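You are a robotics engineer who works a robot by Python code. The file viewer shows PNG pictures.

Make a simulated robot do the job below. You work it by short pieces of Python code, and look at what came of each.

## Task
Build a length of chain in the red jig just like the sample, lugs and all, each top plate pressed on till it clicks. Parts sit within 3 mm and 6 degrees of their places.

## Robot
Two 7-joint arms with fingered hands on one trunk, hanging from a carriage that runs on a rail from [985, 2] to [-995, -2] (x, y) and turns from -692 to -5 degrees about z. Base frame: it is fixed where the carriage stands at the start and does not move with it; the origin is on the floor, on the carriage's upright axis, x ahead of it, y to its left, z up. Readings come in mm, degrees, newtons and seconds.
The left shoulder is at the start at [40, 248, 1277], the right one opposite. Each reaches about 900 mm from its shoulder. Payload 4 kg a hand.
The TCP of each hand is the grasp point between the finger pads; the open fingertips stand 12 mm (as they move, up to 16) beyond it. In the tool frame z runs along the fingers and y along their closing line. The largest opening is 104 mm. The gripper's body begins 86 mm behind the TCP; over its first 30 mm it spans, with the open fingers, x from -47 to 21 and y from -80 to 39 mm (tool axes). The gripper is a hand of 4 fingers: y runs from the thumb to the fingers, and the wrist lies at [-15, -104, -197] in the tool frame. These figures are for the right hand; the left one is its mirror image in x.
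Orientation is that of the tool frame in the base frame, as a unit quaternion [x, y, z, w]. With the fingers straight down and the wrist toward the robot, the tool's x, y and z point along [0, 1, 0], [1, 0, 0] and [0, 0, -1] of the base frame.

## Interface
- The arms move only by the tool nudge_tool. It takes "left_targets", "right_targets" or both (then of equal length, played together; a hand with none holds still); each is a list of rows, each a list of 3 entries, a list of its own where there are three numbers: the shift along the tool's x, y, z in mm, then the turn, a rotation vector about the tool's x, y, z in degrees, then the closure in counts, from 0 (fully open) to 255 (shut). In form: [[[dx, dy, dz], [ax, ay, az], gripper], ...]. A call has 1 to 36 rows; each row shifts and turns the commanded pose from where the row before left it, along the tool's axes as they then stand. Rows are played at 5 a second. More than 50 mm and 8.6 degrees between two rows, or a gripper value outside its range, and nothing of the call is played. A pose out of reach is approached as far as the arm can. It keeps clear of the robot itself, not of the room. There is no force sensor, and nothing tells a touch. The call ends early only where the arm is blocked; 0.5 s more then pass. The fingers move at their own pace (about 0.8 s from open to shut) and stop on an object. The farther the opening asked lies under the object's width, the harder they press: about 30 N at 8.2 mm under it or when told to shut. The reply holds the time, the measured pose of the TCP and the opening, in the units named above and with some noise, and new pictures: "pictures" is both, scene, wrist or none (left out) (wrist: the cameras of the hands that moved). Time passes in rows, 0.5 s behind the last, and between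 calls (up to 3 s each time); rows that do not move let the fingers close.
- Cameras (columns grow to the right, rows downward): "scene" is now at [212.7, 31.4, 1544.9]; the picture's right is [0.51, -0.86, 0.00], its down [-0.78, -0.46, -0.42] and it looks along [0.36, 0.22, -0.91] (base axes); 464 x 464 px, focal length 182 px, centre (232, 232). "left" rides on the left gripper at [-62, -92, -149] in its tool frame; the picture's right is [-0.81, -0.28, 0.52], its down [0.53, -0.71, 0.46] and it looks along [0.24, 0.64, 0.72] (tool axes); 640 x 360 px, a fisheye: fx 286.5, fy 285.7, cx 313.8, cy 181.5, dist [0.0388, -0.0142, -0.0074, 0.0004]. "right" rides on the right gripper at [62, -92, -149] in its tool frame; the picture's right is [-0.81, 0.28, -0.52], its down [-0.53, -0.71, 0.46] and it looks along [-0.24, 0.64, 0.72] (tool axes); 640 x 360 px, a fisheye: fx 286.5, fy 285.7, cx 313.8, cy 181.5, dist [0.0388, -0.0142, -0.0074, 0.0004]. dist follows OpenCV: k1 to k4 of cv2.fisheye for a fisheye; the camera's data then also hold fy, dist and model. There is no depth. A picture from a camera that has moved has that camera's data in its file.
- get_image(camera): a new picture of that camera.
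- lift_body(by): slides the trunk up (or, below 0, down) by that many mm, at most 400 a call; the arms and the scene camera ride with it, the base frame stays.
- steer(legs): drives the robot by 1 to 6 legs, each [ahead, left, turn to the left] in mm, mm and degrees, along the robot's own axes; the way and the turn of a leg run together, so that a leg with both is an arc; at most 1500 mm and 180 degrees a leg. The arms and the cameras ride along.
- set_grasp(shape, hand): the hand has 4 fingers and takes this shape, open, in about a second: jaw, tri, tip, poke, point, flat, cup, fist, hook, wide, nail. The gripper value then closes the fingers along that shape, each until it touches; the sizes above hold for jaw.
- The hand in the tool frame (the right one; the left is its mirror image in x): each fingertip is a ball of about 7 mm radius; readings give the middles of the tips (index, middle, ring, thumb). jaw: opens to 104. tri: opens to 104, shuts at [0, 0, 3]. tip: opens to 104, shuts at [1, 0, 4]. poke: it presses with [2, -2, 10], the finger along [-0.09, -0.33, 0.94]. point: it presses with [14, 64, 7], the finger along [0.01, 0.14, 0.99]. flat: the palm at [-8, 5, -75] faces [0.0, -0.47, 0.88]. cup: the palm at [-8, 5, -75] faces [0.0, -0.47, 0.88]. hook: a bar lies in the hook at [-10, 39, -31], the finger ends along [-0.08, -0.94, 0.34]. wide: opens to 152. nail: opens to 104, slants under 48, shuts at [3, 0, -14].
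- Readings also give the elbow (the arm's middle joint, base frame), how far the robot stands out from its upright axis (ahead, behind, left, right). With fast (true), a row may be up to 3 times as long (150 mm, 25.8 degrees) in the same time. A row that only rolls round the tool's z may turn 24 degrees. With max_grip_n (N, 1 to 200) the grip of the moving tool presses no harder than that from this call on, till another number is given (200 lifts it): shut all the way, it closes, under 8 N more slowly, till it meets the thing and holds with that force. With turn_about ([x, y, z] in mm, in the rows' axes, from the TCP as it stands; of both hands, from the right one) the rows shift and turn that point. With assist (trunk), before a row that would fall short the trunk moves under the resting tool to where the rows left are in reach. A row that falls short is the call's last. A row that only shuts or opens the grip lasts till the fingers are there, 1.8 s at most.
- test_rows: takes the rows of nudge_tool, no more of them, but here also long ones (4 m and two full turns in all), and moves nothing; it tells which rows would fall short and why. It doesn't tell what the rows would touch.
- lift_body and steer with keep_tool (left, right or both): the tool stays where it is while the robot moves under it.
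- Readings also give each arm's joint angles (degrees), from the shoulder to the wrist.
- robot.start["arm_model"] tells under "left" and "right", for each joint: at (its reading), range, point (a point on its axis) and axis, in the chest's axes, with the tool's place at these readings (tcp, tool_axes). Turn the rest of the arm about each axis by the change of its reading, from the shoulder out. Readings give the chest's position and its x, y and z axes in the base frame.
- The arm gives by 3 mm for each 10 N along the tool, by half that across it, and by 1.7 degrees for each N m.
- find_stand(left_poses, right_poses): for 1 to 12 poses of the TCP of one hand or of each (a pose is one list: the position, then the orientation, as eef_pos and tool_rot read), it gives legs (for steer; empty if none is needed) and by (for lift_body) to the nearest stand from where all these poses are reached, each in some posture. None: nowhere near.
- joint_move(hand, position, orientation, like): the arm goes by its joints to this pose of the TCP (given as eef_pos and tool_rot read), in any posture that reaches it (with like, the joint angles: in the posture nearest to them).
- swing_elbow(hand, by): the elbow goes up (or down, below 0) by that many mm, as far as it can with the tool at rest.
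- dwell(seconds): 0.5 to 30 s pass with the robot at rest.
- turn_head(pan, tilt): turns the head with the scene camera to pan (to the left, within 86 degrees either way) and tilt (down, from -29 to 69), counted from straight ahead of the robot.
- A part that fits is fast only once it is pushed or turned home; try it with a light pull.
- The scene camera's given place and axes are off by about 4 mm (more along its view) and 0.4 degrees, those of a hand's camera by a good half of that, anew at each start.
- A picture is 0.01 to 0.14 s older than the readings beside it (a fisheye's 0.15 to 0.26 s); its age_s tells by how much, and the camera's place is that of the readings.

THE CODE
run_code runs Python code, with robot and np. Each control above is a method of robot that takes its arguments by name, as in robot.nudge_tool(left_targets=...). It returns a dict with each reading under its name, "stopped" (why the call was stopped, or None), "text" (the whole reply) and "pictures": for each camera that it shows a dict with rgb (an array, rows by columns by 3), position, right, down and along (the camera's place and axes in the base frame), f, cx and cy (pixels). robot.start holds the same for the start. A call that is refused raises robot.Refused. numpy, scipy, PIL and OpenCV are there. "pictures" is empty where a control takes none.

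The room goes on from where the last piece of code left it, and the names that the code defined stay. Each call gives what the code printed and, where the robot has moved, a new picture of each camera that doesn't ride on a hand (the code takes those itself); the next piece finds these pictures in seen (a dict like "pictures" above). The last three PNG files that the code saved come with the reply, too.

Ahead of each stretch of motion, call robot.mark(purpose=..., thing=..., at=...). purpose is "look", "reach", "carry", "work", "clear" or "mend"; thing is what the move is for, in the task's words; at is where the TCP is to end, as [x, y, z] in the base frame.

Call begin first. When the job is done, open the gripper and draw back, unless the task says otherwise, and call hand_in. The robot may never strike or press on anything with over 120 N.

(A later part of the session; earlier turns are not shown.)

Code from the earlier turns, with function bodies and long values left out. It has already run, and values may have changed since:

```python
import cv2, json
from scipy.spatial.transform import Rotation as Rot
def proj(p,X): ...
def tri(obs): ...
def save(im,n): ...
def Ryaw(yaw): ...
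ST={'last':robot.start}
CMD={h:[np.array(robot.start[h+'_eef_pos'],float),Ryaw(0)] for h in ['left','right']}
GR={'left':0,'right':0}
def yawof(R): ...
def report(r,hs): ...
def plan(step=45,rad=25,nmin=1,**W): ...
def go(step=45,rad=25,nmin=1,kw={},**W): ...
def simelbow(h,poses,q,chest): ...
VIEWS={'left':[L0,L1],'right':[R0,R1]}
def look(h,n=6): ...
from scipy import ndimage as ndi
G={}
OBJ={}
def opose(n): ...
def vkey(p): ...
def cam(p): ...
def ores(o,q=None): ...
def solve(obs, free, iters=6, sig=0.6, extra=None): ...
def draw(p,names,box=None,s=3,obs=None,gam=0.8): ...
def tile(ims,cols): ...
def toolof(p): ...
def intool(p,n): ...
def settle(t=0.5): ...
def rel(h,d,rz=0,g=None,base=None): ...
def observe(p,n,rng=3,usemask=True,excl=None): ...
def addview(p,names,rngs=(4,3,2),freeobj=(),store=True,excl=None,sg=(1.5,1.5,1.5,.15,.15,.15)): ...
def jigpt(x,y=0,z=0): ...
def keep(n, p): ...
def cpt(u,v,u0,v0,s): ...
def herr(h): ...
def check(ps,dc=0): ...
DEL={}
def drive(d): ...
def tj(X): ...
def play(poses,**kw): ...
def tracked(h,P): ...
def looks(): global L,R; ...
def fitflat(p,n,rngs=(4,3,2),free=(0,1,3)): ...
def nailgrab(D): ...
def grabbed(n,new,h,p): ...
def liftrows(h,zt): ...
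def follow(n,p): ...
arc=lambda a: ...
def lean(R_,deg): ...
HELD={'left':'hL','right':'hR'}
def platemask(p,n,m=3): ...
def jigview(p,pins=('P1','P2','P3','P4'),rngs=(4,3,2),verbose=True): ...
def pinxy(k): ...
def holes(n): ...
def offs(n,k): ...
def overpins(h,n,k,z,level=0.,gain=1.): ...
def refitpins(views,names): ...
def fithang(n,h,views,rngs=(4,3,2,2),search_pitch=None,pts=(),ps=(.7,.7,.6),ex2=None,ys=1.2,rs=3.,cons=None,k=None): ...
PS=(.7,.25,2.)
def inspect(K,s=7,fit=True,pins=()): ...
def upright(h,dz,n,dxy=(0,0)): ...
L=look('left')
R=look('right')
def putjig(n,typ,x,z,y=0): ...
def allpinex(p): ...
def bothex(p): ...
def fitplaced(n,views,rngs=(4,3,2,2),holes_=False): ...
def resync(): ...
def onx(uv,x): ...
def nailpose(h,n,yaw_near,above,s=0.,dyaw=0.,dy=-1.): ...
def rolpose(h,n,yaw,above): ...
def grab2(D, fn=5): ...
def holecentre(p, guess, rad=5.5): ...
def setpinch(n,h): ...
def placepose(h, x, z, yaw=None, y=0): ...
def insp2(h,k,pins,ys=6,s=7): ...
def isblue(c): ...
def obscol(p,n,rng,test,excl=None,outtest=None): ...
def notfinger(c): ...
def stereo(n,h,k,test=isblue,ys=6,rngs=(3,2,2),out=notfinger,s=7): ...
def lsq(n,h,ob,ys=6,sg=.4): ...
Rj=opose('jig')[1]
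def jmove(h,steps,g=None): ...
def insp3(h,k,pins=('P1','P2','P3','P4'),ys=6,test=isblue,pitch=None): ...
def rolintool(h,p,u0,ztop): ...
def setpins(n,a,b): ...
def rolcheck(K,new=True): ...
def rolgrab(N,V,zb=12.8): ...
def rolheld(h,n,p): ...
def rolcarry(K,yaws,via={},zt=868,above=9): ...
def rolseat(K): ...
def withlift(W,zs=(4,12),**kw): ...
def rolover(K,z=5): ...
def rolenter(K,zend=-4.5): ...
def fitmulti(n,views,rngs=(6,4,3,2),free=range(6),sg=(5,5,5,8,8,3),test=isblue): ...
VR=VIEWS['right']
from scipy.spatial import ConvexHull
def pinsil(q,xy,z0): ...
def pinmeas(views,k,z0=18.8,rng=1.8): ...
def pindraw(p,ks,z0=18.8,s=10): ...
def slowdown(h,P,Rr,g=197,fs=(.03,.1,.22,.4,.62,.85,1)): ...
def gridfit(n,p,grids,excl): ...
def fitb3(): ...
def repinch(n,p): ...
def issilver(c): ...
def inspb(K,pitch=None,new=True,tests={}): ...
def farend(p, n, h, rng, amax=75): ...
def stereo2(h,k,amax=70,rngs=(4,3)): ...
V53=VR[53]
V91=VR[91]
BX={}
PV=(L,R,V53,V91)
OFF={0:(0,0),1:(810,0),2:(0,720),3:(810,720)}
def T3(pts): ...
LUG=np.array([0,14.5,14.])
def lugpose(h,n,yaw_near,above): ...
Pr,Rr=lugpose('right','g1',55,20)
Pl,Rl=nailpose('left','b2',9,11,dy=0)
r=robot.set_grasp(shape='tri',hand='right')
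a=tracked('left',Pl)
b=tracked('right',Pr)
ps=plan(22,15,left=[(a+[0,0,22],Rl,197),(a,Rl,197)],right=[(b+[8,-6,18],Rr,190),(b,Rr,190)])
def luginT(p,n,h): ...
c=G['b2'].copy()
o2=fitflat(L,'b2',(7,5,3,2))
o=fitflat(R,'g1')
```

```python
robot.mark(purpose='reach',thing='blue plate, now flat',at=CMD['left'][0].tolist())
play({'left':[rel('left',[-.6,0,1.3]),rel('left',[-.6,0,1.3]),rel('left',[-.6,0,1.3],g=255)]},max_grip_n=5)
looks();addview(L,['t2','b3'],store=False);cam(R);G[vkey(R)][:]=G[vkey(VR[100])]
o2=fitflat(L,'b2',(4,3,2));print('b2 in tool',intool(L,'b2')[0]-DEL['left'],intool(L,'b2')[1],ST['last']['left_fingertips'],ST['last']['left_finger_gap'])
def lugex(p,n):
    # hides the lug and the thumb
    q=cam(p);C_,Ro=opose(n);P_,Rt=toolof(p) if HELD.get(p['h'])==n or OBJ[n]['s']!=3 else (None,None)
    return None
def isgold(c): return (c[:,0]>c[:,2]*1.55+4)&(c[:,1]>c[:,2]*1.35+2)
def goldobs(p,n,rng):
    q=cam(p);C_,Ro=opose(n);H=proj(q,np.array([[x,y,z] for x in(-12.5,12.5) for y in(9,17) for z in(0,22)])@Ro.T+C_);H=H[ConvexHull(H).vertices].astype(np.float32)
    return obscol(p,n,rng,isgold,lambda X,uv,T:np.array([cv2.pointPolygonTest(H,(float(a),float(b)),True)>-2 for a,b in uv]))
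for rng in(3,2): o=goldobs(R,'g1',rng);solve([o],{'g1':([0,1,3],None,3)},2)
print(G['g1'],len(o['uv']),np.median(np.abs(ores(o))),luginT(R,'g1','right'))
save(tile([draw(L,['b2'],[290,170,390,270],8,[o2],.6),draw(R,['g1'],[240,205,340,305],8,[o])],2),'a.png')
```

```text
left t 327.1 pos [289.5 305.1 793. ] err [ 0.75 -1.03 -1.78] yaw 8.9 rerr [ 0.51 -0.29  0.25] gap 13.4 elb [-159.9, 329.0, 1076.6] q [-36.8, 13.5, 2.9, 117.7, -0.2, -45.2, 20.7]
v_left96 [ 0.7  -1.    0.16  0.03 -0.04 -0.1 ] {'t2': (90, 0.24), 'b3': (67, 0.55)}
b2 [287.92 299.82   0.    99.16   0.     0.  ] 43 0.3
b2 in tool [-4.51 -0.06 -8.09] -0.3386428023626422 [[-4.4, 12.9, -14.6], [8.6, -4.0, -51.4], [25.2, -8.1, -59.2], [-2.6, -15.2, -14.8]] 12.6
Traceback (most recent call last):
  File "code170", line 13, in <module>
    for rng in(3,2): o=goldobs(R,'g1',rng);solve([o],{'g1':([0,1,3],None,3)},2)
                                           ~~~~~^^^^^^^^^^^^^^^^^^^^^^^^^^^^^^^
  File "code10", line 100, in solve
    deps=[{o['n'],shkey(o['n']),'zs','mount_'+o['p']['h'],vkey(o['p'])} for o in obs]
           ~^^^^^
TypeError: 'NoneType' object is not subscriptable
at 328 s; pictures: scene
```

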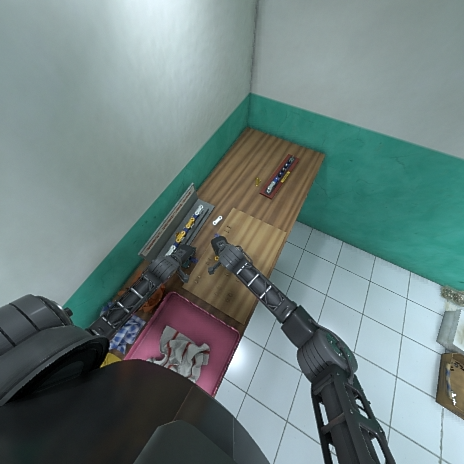

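```python
print([R['rgb'][v,u_].round() for u_,v in((258,243),(290,265),(328,282),(240,280),(275,225),(312,245),(330,245))])
def isgold(c): return (c[:,2]<.45*c[:,0])&(c[:,1]>.6*c[:,0])&(c[:,0]>25)
for rng in(3,2): o=goldobs(R,'g1',rng);solve([o],{'g1':([0,1,3],None,3)},2)
print(G['g1'],len(o['uv']),np.median(np.abs(ores(o))),luginT(R,'g1','right'))
save(tile([draw(L,['b2'],[290,170,390,270],8,[o2],.6),draw(R,['g1'],[240,205,340,305],8,[o])],2),'a.png')
```

```text
[array([166., 135.,  44.], dtype=float32), array([97., 70., 11.], dtype=float32), array([164., 138.,  60.], dtype=float32), array([90., 76., 50.], dtype=float32), array([55., 45., 28.], dtype=float32), array([23., 38., 34.], dtype=float32), array([24., 39., 36.], dtype=float32)]
[361.47 187.21   0.   -30.86   0.     0.  ] 18 0.1100378740799217 [ 0.07 -0.35  3.38]
at 328 s; pictures: a.png
```

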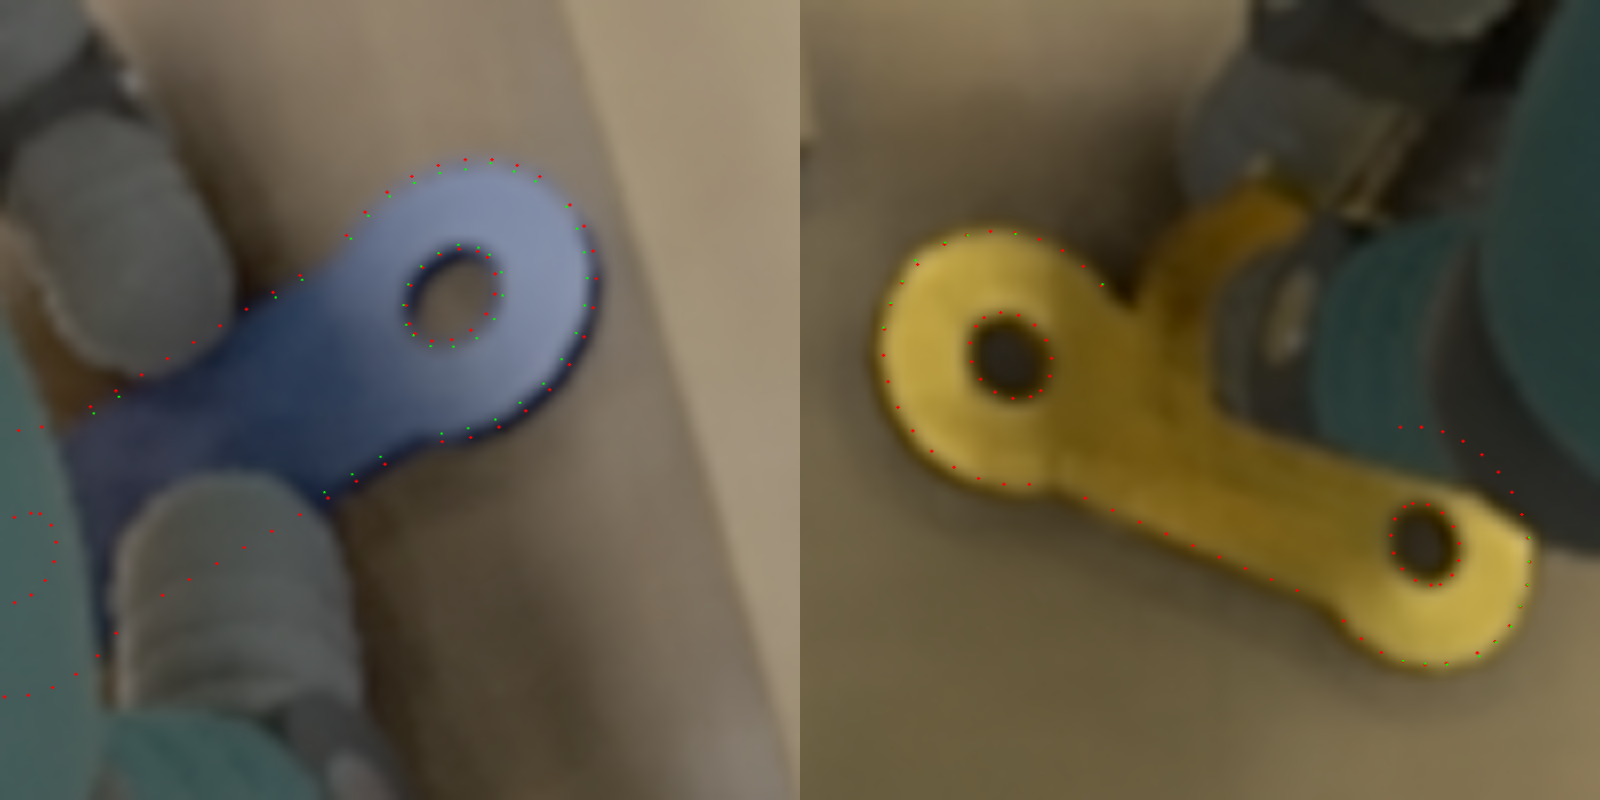

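```python
def goldobs(p,n,rng,own=True):
    q=cam(p);C_,Ro=opose(n);H=proj(q,np.array([[x,y,z] for x in(-12.5,12.5) for y in(9,17) for z in(0,22)])@Ro.T+C_);H=H[ConvexHull(H).vertices].astype(np.float32)
    def ex(X,uv,T):
        e=np.array([cv2.pointPolygonTest(H,(float(a),float(b)),True)>-2 for a,b in uv]);im=p['rgb'];u=np.clip(uv.round().astype(int),3,[636,356])
        teal=ndi.binary_dilation((im[...,1]>im[...,0]*1.12)|((im.max(2)-im.min(2)<7)&(im.max(2)<45)&own),iterations=3) if 'teal' not in p else p['teal'];p['teal']=teal
        return e|(teal[u[:,1],u[:,0]]&(T==0))
    return observe(p,n,rng,False,ex)
for rng in(3,2): o=goldobs(R,'g1',rng);solve([o],{'g1':([0,1,3],None,3)},2)
print(G['g1'],len(o['uv']),np.median(np.abs(ores(o))))
grabbed('b2','hL','left',L);setpinch('hL','left');grabbed('g1','hR','right',R);HELD.update(left='hL',right='hR')
robot.mark(purpose='carry',thing='upper blue plate and gold lug plate',at=jigpt(0,0,50).tolist())
play({'right':[(CMD['right'][0],CMD['right'][1],255)]},max_grip_n=12)
play({'left':[(CMD['left'][0]+[0,0,z],CMD['left'][1],255) for z in(3,9,17,26,36,44)],'right':[(CMD['right'][0]+[0,0,z],CMD['right'][1],255) for z in(3,9,17,26,36,44)]})
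looks();print([(ST['last'][h+'_finger_gap'],ST['last'][h+'_fingertips']) for h in CMD])
addview(L,['t2','b3'],store=False);addview(R,['t2','b3'],store=False);follow('hL',L);follow('hR',R)
o2=fithang('hL','left',[L],search_pitch=range(-40,41,4),ps=PS,ys=6)
def fitgold(n,h,views,rngs=(4,3,2),ks=None):
    p=views[0];P_,Rt=toolof(p);c0,R0=OBJ[n]['tool'];Lp=c0+R0@LUG
    def extra():
        C_,Ro=opose(n);return np.concatenate([(Rt.T@(C_+Ro@LUG-P_)-Lp)/[1,1,.7],np.degrees(Rot.from_matrix(Rt.T@Ro@R0.T).as_rotvec())/[4,3,3]])
    for rng in rngs:
        ob=[goldobs(v,n,rng,v is p) for v in views];ob=[o for o in ob if o];sd=solve(ob,{n:(range(6),None,[10,10,10,20,20,20])},3,extra=extra,sig=.7)
    C_,Ro=opose(n);print(n,G[n],'sd',sd[n],[(len(o['uv']),round(float(np.median(np.abs(ores(o)))),2)) for o in ob],'lug at',Rt.T@(C_+Ro@LUG-P_));keep(n,p);return ob
o=fitgold('hR','right',[R])
save(tile([draw(L,['hL'],[290,170,390,270],8,o2,.6),draw(R,['hR'],[240,205,340,305],8,o)],2),'a.png')
```

```text
[361.39 187.13   0.   -30.53   0.     0.  ] 73 0.12811335489162834
hL pinch at [ 1.5  -0.    1.21]
right t 328.3 pos [372.1 201.6 826.7] err [ 5.06 -4.41  3.48] yaw 55.0 rerr [0.51 0.08 0.4 ] gap 0.0 elb [196.5, -212.8, 1101.8] q [40.2, -2.0, -83.2, 70.6, 26.4, -45.6, 23.2]
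left t 330.0 pos [286.2 306.9 838.6] err [-2.55  0.77 -0.18] yaw 8.9 rerr [ 0.51 -0.29  0.25] gap 10.4 elb [-168.2, 338.5, 1080.3] q [-38.7, 14.7, 4.5, 125.8, 1.7, -51.5, 20.4]
right t 330.0 pos [371.2 201.9 870.6] err [ 4.16 -4.11  3.38] yaw 55.0 rerr [0.51 0.08 0.4 ] gap 0.0 elb [215.8, -227.8, 1119.1] q [45.0, 0.2, -84.7, 78.3, 29.1, -50.7, 27.2]
[(10.4, [[-2.9, 11.7, -12.8], [7.5, -2.8, -56.9], [24.8, -5.2, -63.9], [-3.2, -15.0, -14.6]]), (0.0, [[9.9, 4.3, 4.7], [-7.9, 6.2, 4.1], [-24.8, -4.5, -65.2], [1.5, -6.3, 2.8]])]
v_left97 [-1.29 -0.94 -0.47 -0.06  0.02 -0.09] {'t2': (89, 1.03), 'b3': (78, 0.94)}
v_right104 [0. 0. 0. 0. 0. 0.] {}
hL [286.52 300.3  843.33  99.91 -15.63  -1.24] sd [0.24 0.22 0.72 1.95 2.68 2.  ] [(42, 0.15)] pinch now [-3.53 -0.74 -6.02] y axis [-0.75  0.8 ]
hR [362.55 185.63 854.07 -30.78  -1.38   1.12] sd [0.5  0.23 0.85 0.55 1.07 2.22] [(73, 0.43)] lug at [-0.52 -1.77  3.56]
at 330 s; pictures: scene, a.png
```

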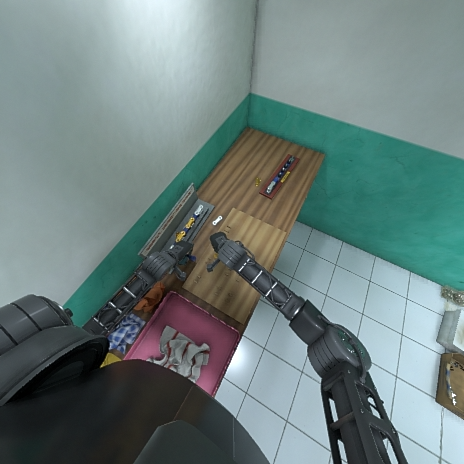

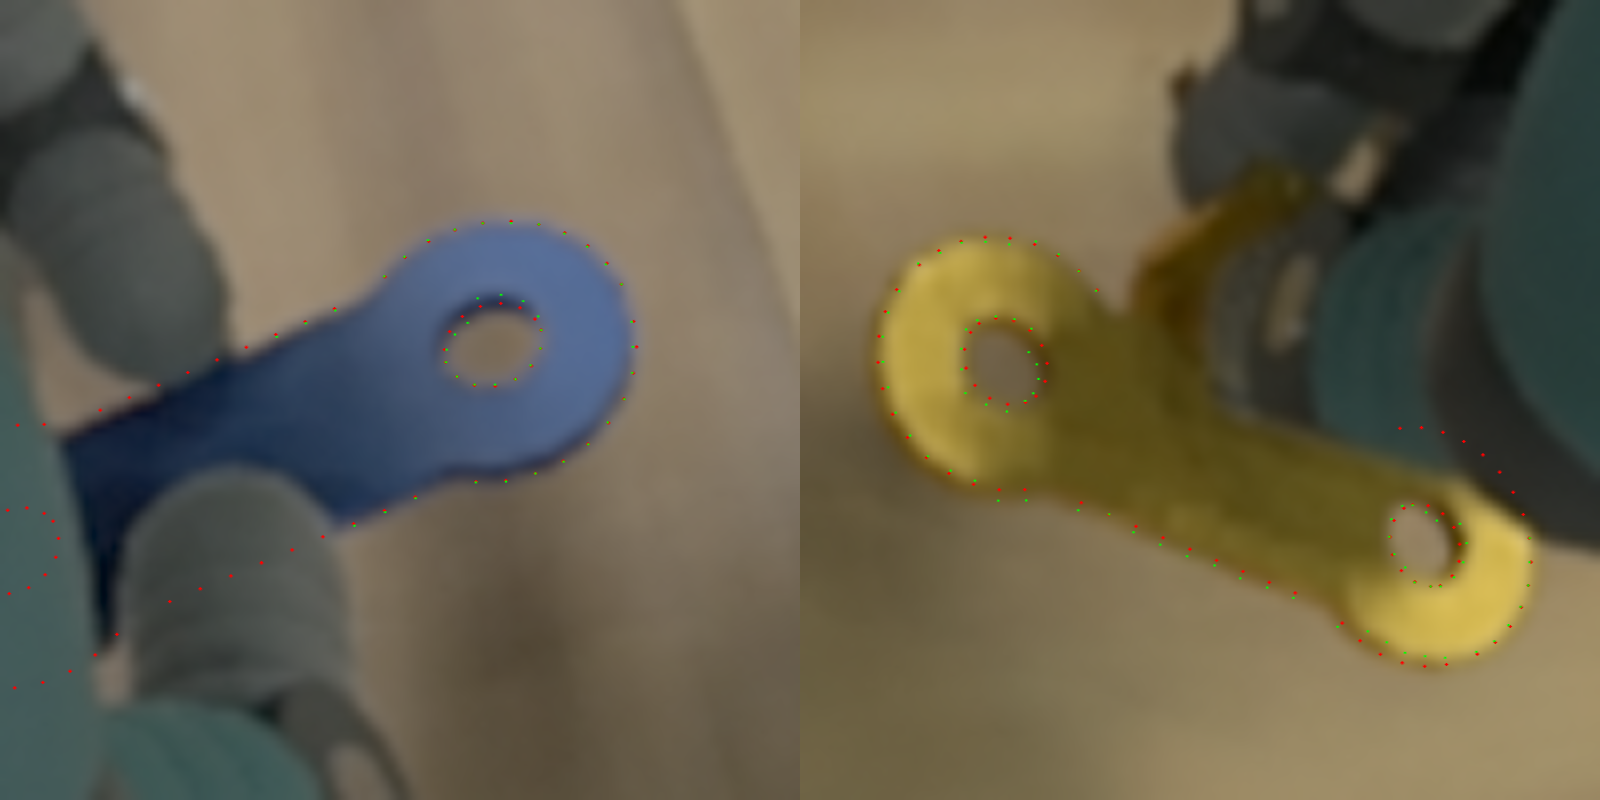

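```python
settle(1.0);L=look('left');cam(L);G[vkey(L)][:]=G[vkey(VIEWS['left'][-2])];follow('hL',L)
o2=fithang('hL','left',[L],ps=PS,ys=6);print(ST['last']['left_fingertips'])
save(draw(L,['hL'],[290,170,390,270],8,o2,.6),'a.png')
```

```text
left t 331.5 pos [286.4 306.8 838.6] err [-2.35  0.67 -0.18] yaw 8.9 rerr [ 0.51 -0.29  0.25] gap 10.4 elb [-168.2, 338.5, 1080.3] q [-38.7, 14.8, 4.5, 125.8, 1.7, -51.6, 20.4]
right t 331.5 pos [370.9 201.8 870.5] err [ 3.86 -4.21  3.28] yaw 55.0 rerr [0.51 0.08 0.4 ] gap 0.0 elb [215.8, -227.8, 1119.1] q [45.0, 0.2, -84.7, 78.3, 29.1, -50.7, 27.2]
hL [286.53 300.32 843.22  99.94 -15.68  -1.33] sd [0.24 0.22 0.72 1.96 2.7  2.  ] [(42, 0.17)] pinch now [-3.52 -0.74 -6.01] y axis [-0.76  0.88]
[[-2.9, 11.7, -12.8], [7.5, -2.8, -56.9], [24.8, -5.2, -63.9], [-3.2, -15.0, -14.6]]
at 332 s; pictures: scene, a.png
```

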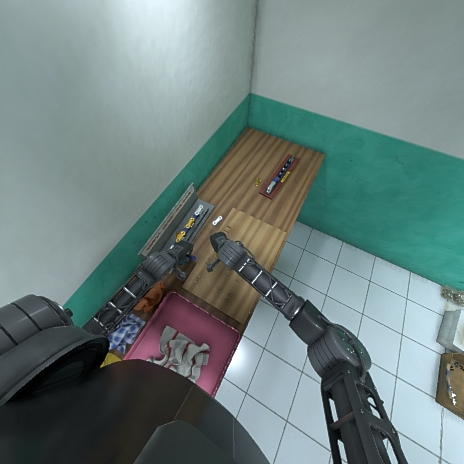

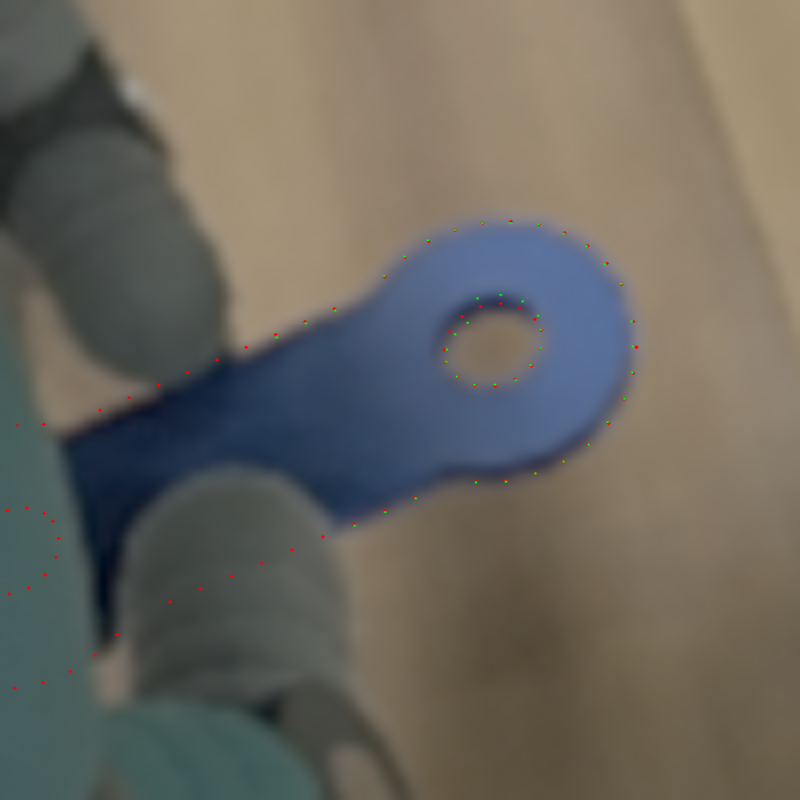

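```python
repinch('hL',L)
D=535
Pl,Rl=placepose('left',0,56);Pr,Rr=placepose('right',-175,45);print(Pl,yawof(Rl),Pr,yawof(Rr))
a=tracked('left',Pl)-[D,0,0];b=tracked('right',Pr)-[D,0,0]
ps=plan(28,30,nmin=22,left=[(np.array([295,300,864.]),Ryaw(5),255),(np.array([385,262,866.]),Ryaw(-8),255),(np.array([420,190,864.]),Ryaw(-50),255),(a,Rl,255)],right=[(np.array([365,120,876.]),Ryaw(62),255),(np.array([270,80,878.]),Ryaw(78),255),(b+[0,-30,0],Rr,255),(b,Rr,255)]);check(ps)
```

```text
[952.77 131.2  865.24] -96.17012803949382 [774.59 164.3  876.42] 80.7082096001864
left q [ 22.  27. -33.  86.  69. -78. -72.] elb [126.0, 382.0, 1081.0] max elbow y 411.0 ikerr 0.0
right q [ 44.  12. -93. 100.  36. -50.  13.] elb [218.0, -285.0, 1113.0] max elbow y -231.0 ikerr 0.0
rows 23 clear [36. 38. 32. 29. 31. 34. 36. 38. 40. 43. 49. 56. 64. 69. 72. 73. 72. 71. 70. 72. 73. 74. 74.]
every row is in reach
at 332 s; pictures: scene
```

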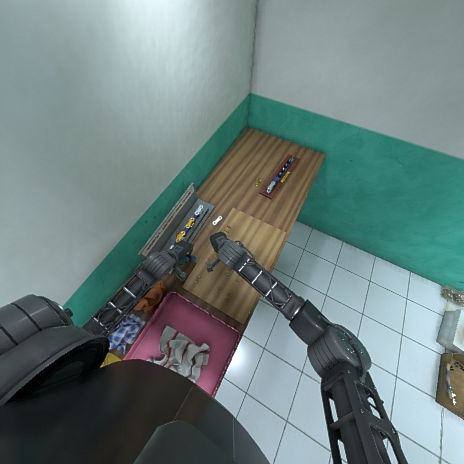

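```python
robot.mark(purpose='carry',thing='upper blue plate for pins 3 and 4, and gold lug plate',at=Pl.tolist())
r=robot.swing_elbow(hand='left',by=-10);ST['last']=r;report(r,['left'])
ps=plan(28,30,nmin=22,left=[(np.array([295,300,864.]),Ryaw(6),255),(np.array([385,255,866.]),Ryaw(-4),255),(np.array([415,170,864.]),Ryaw(-42),255),(a,Rl,255)],right=[(np.array([365,115,876.]),Ryaw(62),255),(np.array([270,75,878.]),Ryaw(78),255),(b+[0,-30,0],Rr,255),(b,Rr,255)]);check(ps)
r=ST['last'];E,_=simelbow('left',ps['left'],np.array(r['left_joint angles']),np.array(r['chest position']));assert max(e[0][1] for e in E)<392
play(ps);assert ST['last']['left_finger_gap']>7
drive(D);print(ST['last']['left_finger_gap'])
K={'left':3};inspb(K,range(-36,1,3));save(np.vstack([L['rgb'],R['rgb']]),'b.png')
```

```text
left t 332.4 pos [286.3 307.2 838.7] err [-2.45  1.07 -0.08] yaw 8.9 rerr [ 0.42 -0.21  0.25] gap 10.4 elb [-170.0, 307.0, 1074.4] q [-38.1, 9.0, 7.0, 125.9, 2.8, -51.9, 13.5]
left q [ 20.  24. -29.  87.  65. -81. -73.] elb [120.0, 369.0, 1070.0] max elbow y 382.0 ikerr 0.0
right q [ 44.  12. -93. 100.  36. -50.  13.] elb [218.0, -285.0, 1113.0] max elbow y -231.0 ikerr 0.0
rows 25 clear [35. 34. 32. 26. 26. 27. 27. 25. 24. 24. 25. 30. 36. 41. 48. 54. 57. 60. 60. 62. 64. 68. 71. 73. 74.]
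every row is in reach
left t 337.7 pos [419.  130.  863.6] err [-0.98 -2.26 -1.62] yaw -96.1 rerr [ 0.22 -0.13  0.1 ] gap 10.2 elb [131.4, 389.6, 1081.6] q [19.9, 29.7, -33.0, 88.2, 69.6, -76.5, -70.9]
right t 337.7 pos [240.1 165.9 874.6] err [ 3.58 -4.67  2.88] yaw 80.7 rerr [ 0.34 -0.03  0.  ] gap 0.0 elb [212.3, -289.9, 1114.0] q [44.7, 11.1, -93.2, 99.3, 37.6, -49.8, 10.8]
chest [489.8, 0.5, 1346.6] [535.0, 94.0, 476.0, 334.0]
left t 341.2 pos [956.6 133.5 862.2] err [-0.2  -2.33 -3.02] yaw -95.8 rerr [ 0.22 -0.24 -0.13] gap 10.7 elb [664.1, 389.2, 1085.1] q [19.9, 29.7, -33.0, 88.4, 69.5, -76.6, -70.8]
right t 341.2 pos [775.9 168.1 876.3] err [ 2.86 -4.58  4.58] yaw 81.4 rerr [ 0.34 -0.03  0.23] gap 0.0 elb [749.5, -285.6, 1111.8] q [44.9, 11.1, -93.3, 99.3, 38.2, -49.4, 10.2]
10.7
hL [951.79 134.04 866.69  -1.79 -24.92   1.74] sd [0.27 0.26 0.72 2.06 2.34 2.18] [(43, 0.25)] pinch now [-4.33 -0.68 -6.27] y axis [-4.79 -1.39]
hL [951.8  134.29 867.81  -3.35 -24.51   4.27] sd [0.12 0.11 0.22 0.43 0.7  0.87] pinch now [-4.32 -0.85 -7.37] y axis [-4.25 -3.7 ] [array([-0.3, -0.4, -0.8, -0.9, -0.9, -0.9, -0.9, -0.8, -0.7, -0.5, -0.2, -0.2, -0.1, -0.3, -0.4,  2.6,  1. ,  1.2,  1.2,  0.7,  0.3, -1.2, -2.6, -3.1, -2.4,
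       -1.8,  0.5,  2.7, -0.5, -0.3,  0.2, -0.7, -0.3, -0.5,  1.8])]
hL [951.82 134.23 867.76  -3.68 -24.2    4.33] sd [0.12 0.1  0.22 0.41 0.68 0.86] pinch now [-4.29 -0.79 -7.32] y axis [-3.93 -3.76] [array([-0.1, -0.3, -0.3, -0.2, -0.7, -0.8, -0.9, -0.8, -0.8, -0.7, -0.6, -0.4, -0.2, -0.2, -0.2, -0.3, -0.4, -0.4,  1.4,  1. ,  1.3,  1. ,  0.6,  0.1, -2. ,
       -2.9, -2.4, -1.7,  0.5,  2.5, -0.5,  0. , -0.2, -0.5, -0.2,  1.3])]
hL holes minus pin tips [ 5.68  1.28 18.06] [ 1.58  2.28 34.46]
left tcp [ 8.62  1.26 48.47] gap 10.7
at 342 s; pictures: scene, a.png, b.png
```

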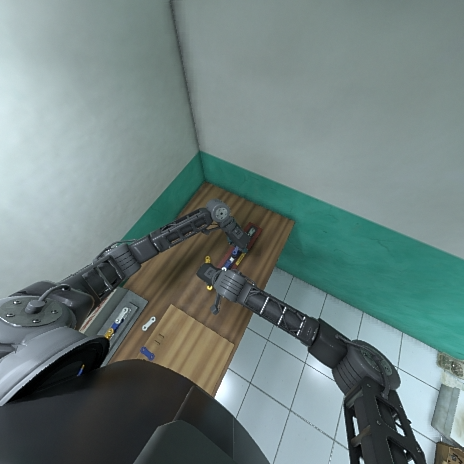

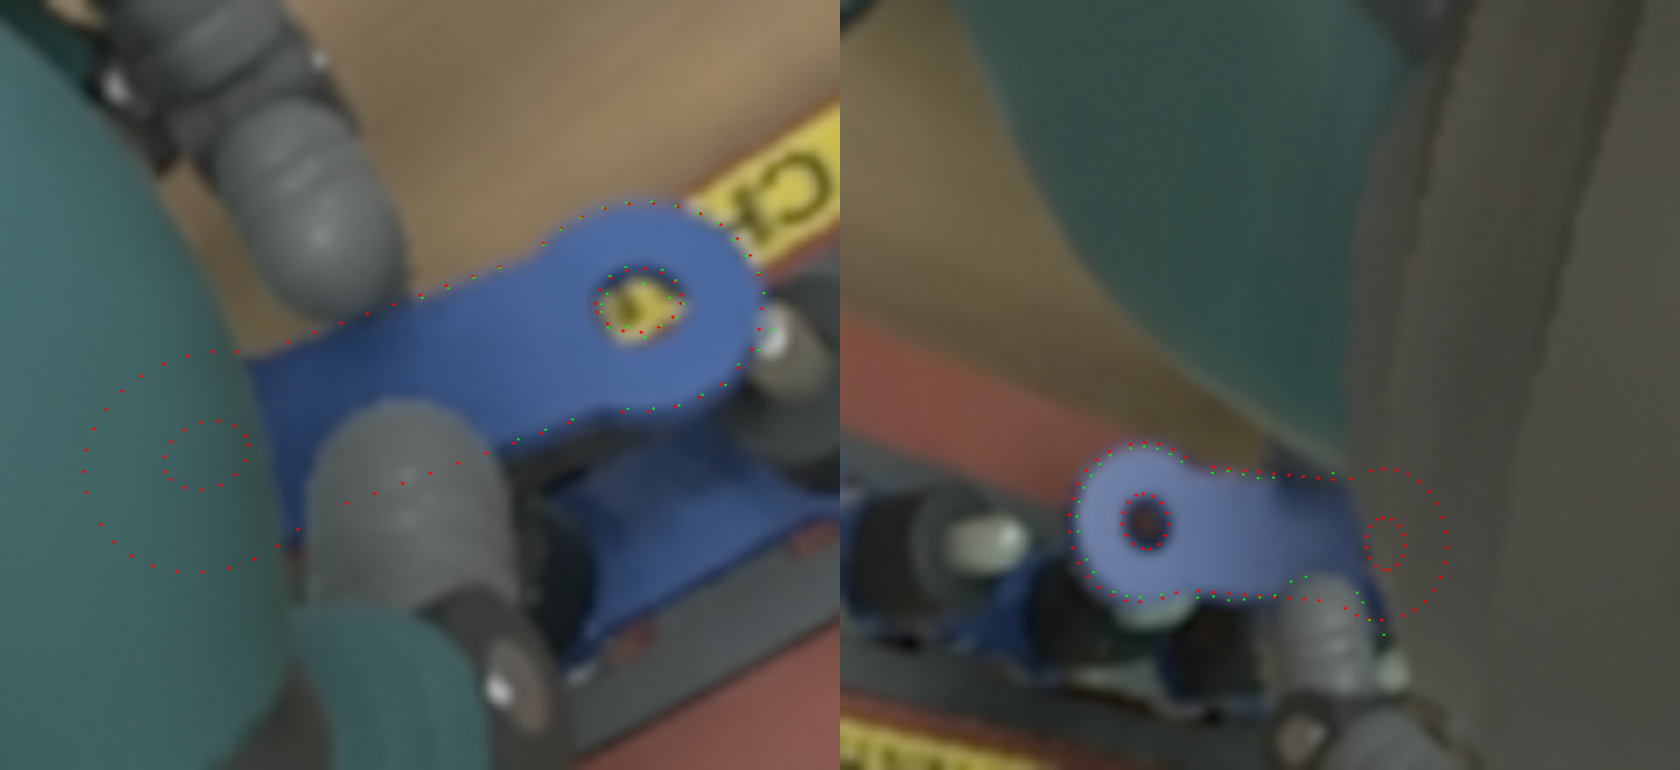

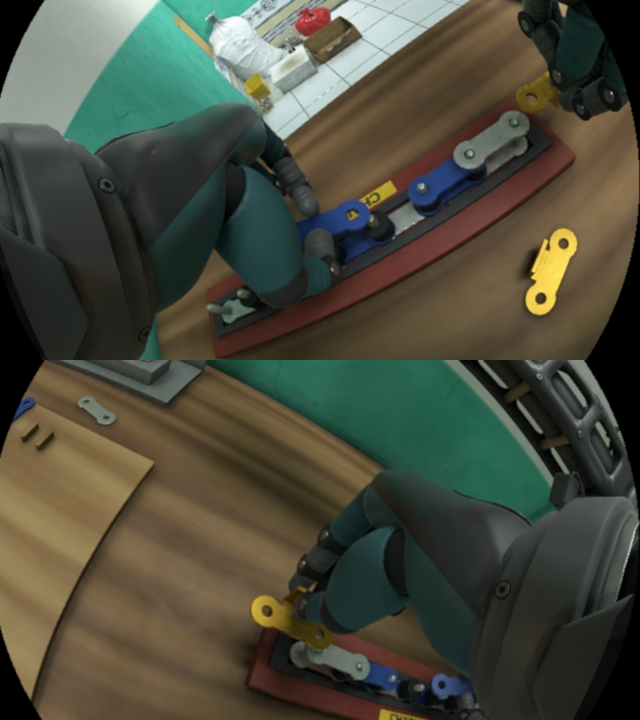

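```python
m3=pinmeas([L,R],3);m2=pinmeas([L,R],2,23)
def nearfirst(h,k,z,dx=.5):
    n=HELD[h];h0,h1=holes(n);A_,B_=pinxy(k),pinxy(k+1)
    da=np.degrees(np.arctan2(*(B_-A_)[1::-1])-np.arctan2(*(h1-h0)[1::-1]));Q=Rot.from_euler('z',da,degrees=True).as_matrix();P0,R0=CMD[h]
    return A_+Rj@[dx,0,z]+Q@(P0+herr(h)-h0)-herr(h),Q@R0
Pn,Rn=nearfirst('left',3,4)
go(10,10,left=[(Pn+[0,0,7],Rn,255),(Pn,Rn,255)])
def isblue2(c): return (c[:,2]>c[:,0]*1.35+3)&(c[:,2]>c[:,1]*1.2)
def inspL(k,amax=115):
    looks()
    for p in(L,R): jigview(p,('P4',),verbose=False)
    follow('hL',L);ob=stereo2('left',k,amax);print('tcp',tj(toolof(L)[0]),ST['last']['left_finger_gap'])
inspL(3)
```

```text
pin 3 model [-20.5   0.4] seen [[-20.7, 0.4], [-19.3, 1.0], [-20.5, 0.6]] [0.38, 0.66]
pin 2 model [-60.5   0.5] seen [[-60.7, -0.3], [-59.1, 0.3], [-60.3, -0.1]] [0.41, 0.46]
left t 342.4 pos [948.8 130.6 848.8] err [-2.65 -3.79 -2.36] yaw -97.5 rerr [ 0.34 -0.14 -0.18] gap 10.7 elb [661.1, 393.4, 1079.8] q [19.2, 29.4, -33.8, 87.4, 69.5, -75.9, -73.0]
hL [944.75 132.49 853.63  -3.77 -24.14   1.12] sd [0.28 0.26 0.83 2.17 2.49 2.28] [(42, 0.45)] pinch now [-4.14 -0.7  -6.78] y axis [-4.02 -0.91]
hL [944.77 132.68 854.37  -4.56 -23.71   3.78] sd [0.15 0.22 0.36 0.68 1.03 1.  ] pinch now [-4.13 -0.83 -7.51] y axis [-4.28 -3.35] [array([ 1. ,  0.8,  0.1, -0.1, -0.6, -0.7, -0.6, -0.4, -0.4, -0.5, -0.4, -0.2, -0.2, -0.3, -0.3, -0.1, -0.2, -0.3, -0.5])]
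hL [944.77 132.69 854.36  -4.55 -23.67   3.9 ] sd [0.15 0.22 0.36 0.68 1.03 1.  ] pinch now [-4.13 -0.83 -7.49] y axis [-4.33 -3.46] [array([ 1. ,  0.8,  0.1, -0.1, -0.6, -0.7, -0.6, -0.4, -0.5, -0.5, -0.3, -0.1, -0.3, -0.2, -0.2, -0.2, -0.2, -0.4, -0.5])]
hL holes minus pin tips [-1.28 -0.62  4.83] [-5.22 -0.17 20.89]
tcp [ 1.56 -1.07 34.88] 10.7
at 343 s; pictures: scene, a.png
```

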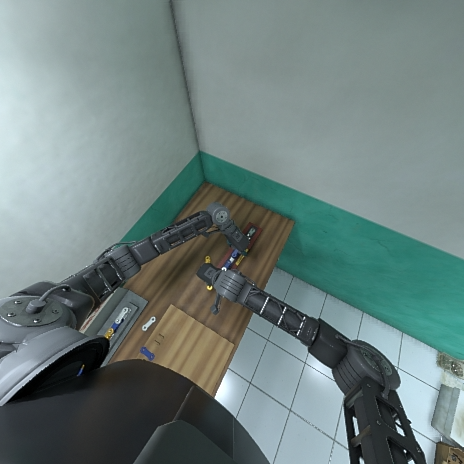

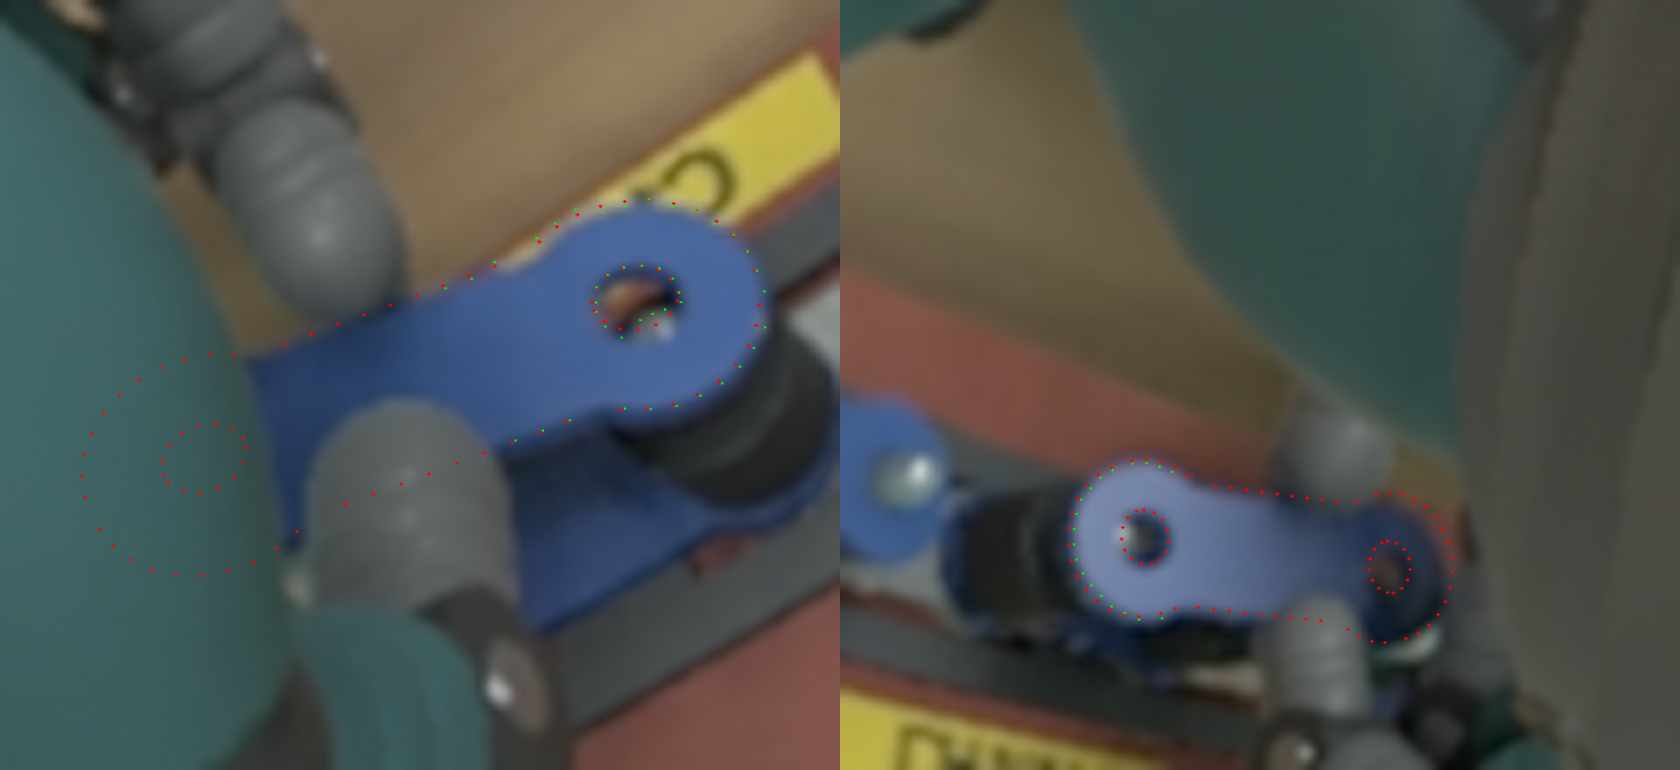

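```python
play({'left':jmove('left',[(1.7,.6,-1.5),(1.7,.6,-4),(1.7,.6,-7),(1.9,.6,-9.5),(2.2,.6,-11.5)])})
def inspL(k,pitch=None):
    looks()
    for p in(L,R): jigview(p,('P4',),verbose=False)
    follow('hL',L);o=fithang('hL','left',[L],k=k,ps=PS,ys=6,search_pitch=pitch)
    for rng in(4,3,2):
        o2=obscol(R,'hL',rng,isblue,lambda X,uv,T:T==1,lambda c:(c.sum(1)<90)|(c.max(1)-c.min(1)>14));ob=o+([o2] if o2 else []);lsq('hL','left',ob,6)
    offs('hL',k);print('tcp',tj(toolof(L)[0]),ST['last']['left_finger_gap']);ims=[]
    for p in(L,R):
        c=proj(cam(p),opose('hL')[0]).round().astype(int);c=np.clip(c,[60,55],[580,305]);ims.append(draw(p,['hL'],[c[0]-60,c[1]-55,c[0]+60,c[1]+55],7,ob,.7))
    save(tile(ims,2),'a.png')
inspL(3,range(-33,1,3))
```

```text
left t 344.2 pos [952.6 133.2 837.9] err [-1.09 -1.59 -1.76] yaw -97.5 rerr [ 0.21 -0.24 -0.18] gap 10.7 elb [664.7, 387.3, 1077.5] q [19.5, 28.7, -34.0, 84.8, 69.5, -75.1, -74.8]
hL [948.18 134.12 843.21  -4.31  -5.25   1.57] sd [0.27 0.26 0.66 2.24 3.1  1.99] [(40, 0.29)] pinch now [-3.69 -0.7  -7.21] y axis [-3.18 -1.35]
hL [948.34 133.56 842.94  -6.25  -3.94   4.34] sd [0.09 0.09 0.15 0.36 0.36 0.88] pinch now [-3.43 -0.07 -6.9 ] y axis [-1.38 -4.1 ] [array([ 0.7,  0.6,  0.2, -1.3, -0.8, -0.1, -0. ,  0.3,  0.4,  0.7,  0.6,  0.5, -0.4, -0.9, -0.5,  0.2,  0.4,  0.2,  0.5,  0.6,  0.7,  0.7, -0.8, -0.6, -0.5,
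       -0.5, -0.4, -0.2,  0.4,  0.4,  0.3,  0.1, -0. ,  0.3])]
hL [948.34 133.52 842.98  -6.57  -3.77   4.78] sd [0.09 0.1  0.16 0.38 0.35 0.87] pinch now [-3.42 -0.01 -6.93] y axis [-1.08 -4.55] [array([ 0.9,  0.6, -1.3, -1.1, -0.6, -0.1,  0.1,  0.2,  0.4,  0.5,  0.5,  0.6, -0.1, -0.7, -0.5,  0.5,  0.5,  0.4,  0.6,  0.6,  0.8, -0.4, -0.8, -0.5, -0.3,
       -0.2, -0.2,  0.4,  0.3,  0.3, -0. ,  0.1,  0.2, -0.3])]
hL [948.35 133.44 843.07  -6.82  -4.02   5.08] sd [0.09 0.1  0.15 0.39 0.35 0.86] pinch now [-3.41  0.08 -7.03] y axis [-0.87 -4.84] [array([ 0.9,  0.6,  0.2, -0.1, -1.3, -1.3, -0.9, -0.5,  0. ,  0.2,  0.3,  0.4,  0.5,  0.5,  0.6, -0.1, -0.7,  0.3,  0.4,  0.2,  0.5,  0.5,  0.7,  0.6, -0.9,
       -0.6, -0.4, -0.2, -0.1,  0.5,  0.4,  0.3,  0. ,  0.1,  0.3, -0.2, -1. ])]
hL holes minus pin tips [0.6  1.23 0.17] [-0.09  0.13  2.98]
tcp [ 4.88  0.88 23.65] 10.7
at 345 s; pictures: scene, a.png
```

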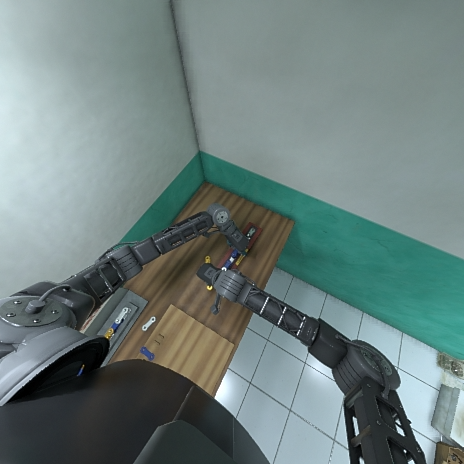

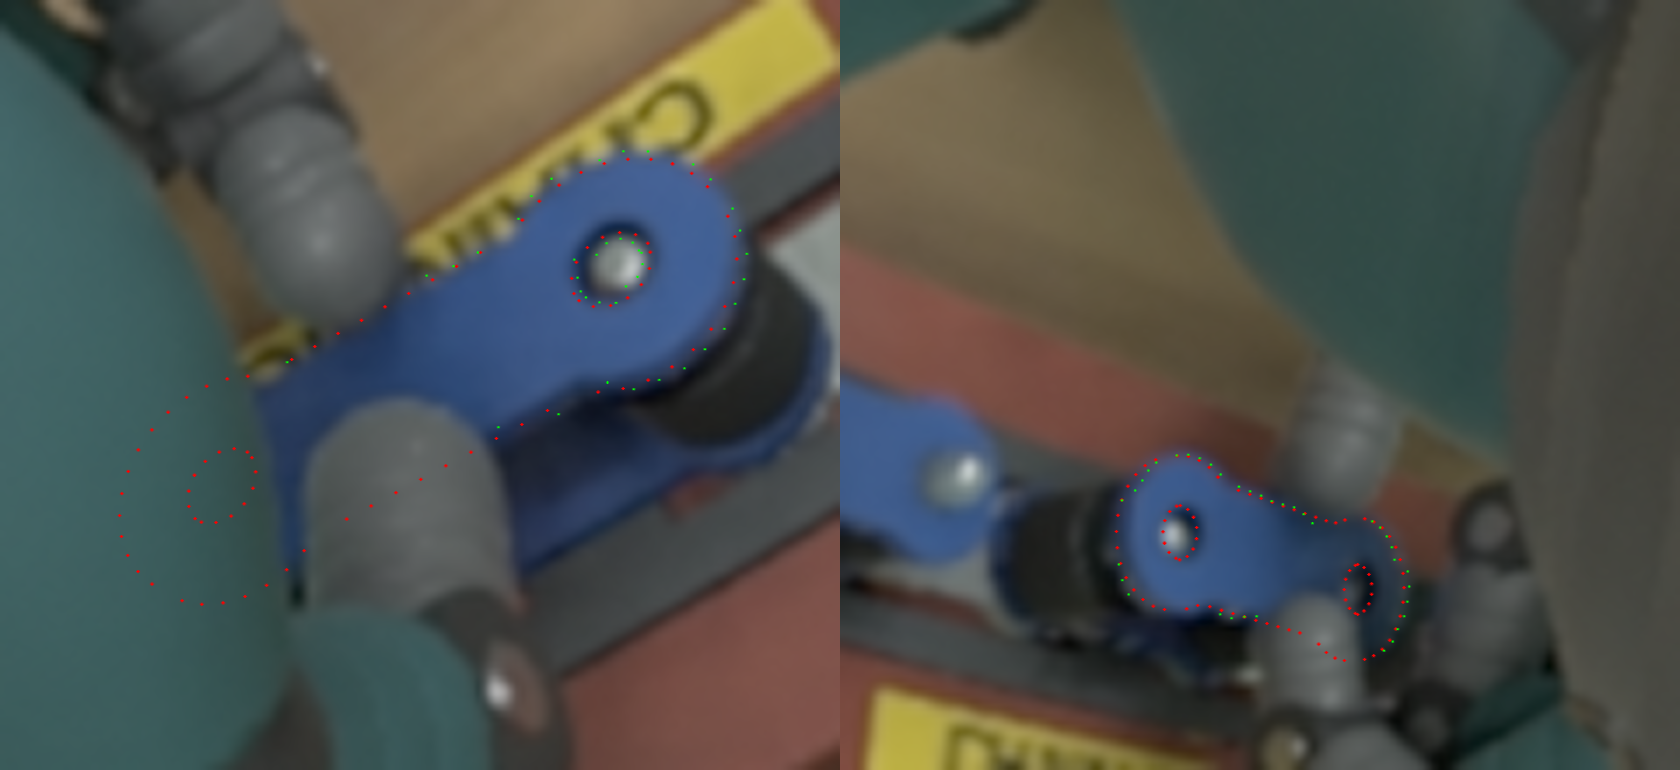

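```python
play({'left':jmove('left',[(-.3,-.9,-.5),(-.3,-.9,-3),(-.3,-.9,-6)])})
inspL(3,range(-15,16,3))
```

```text
left t 345.8 pos [953.2 132.6 831.8] err [-0.11 -1.32 -1.86] yaw -97.5 rerr [ 0.21 -0.24 -0.18] gap 0.0 elb [666.1, 382.0, 1078.7] q [19.5, 28.2, -34.3, 83.6, 69.4, -74.5, -75.6]
hL [947.8  133.5  835.32  -2.92  -2.1    2.9 ] sd [0.33 0.26 0.74 2.35 3.3  2.31] [(27, 0.25)] pinch now [-4.41 -0.71 -5.67] y axis [-4.5  -2.69]
hL [947.67 132.94 834.3   -4.5    0.49   4.85] sd [0.15 0.14 0.27 0.58 0.94 1.37] pinch now [-4.41 -0.05 -4.58] y axis [-2.76 -4.63] [array([-0.3, -0.3,  0. ,  0. ,  0. ,  0.2,  0.2,  0.6,  0.7,  0.1,  0. ,  0.1, -0.1,  0. ])]
hL [947.69 132.99 834.35  -4.45   0.48   5.18] sd [0.14 0.15 0.26 0.56 0.89 1.32] pinch now [-4.4  -0.09 -4.62] y axis [-2.81 -4.95] [array([-0. , -0.2, -0.4, -0.1,  0. , -0. , -0. ,  0.2,  0.5,  0.7,  0.1,  0. ,  0. , -0.1, -0.1])]
hL [947.69 132.99 834.34  -4.45   0.47   5.19] sd [0.14 0.15 0.26 0.56 0.89 1.32] pinch now [-4.4  -0.09 -4.62] y axis [-2.81 -4.97] [array([-0. , -0.2, -0.4, -0. ,  0. , -0. , -0. ,  0.3,  0.5,  0.7,  0.1,  0. ,  0.1, -0.1, -0.1])]
hL holes minus pin tips [-0.08 -0.11 -6.99] [-0.66  0.44 -7.32]
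tcp [ 5.35  0.21 17.22] 0.0
at 346 s; pictures: scene, a.png
```

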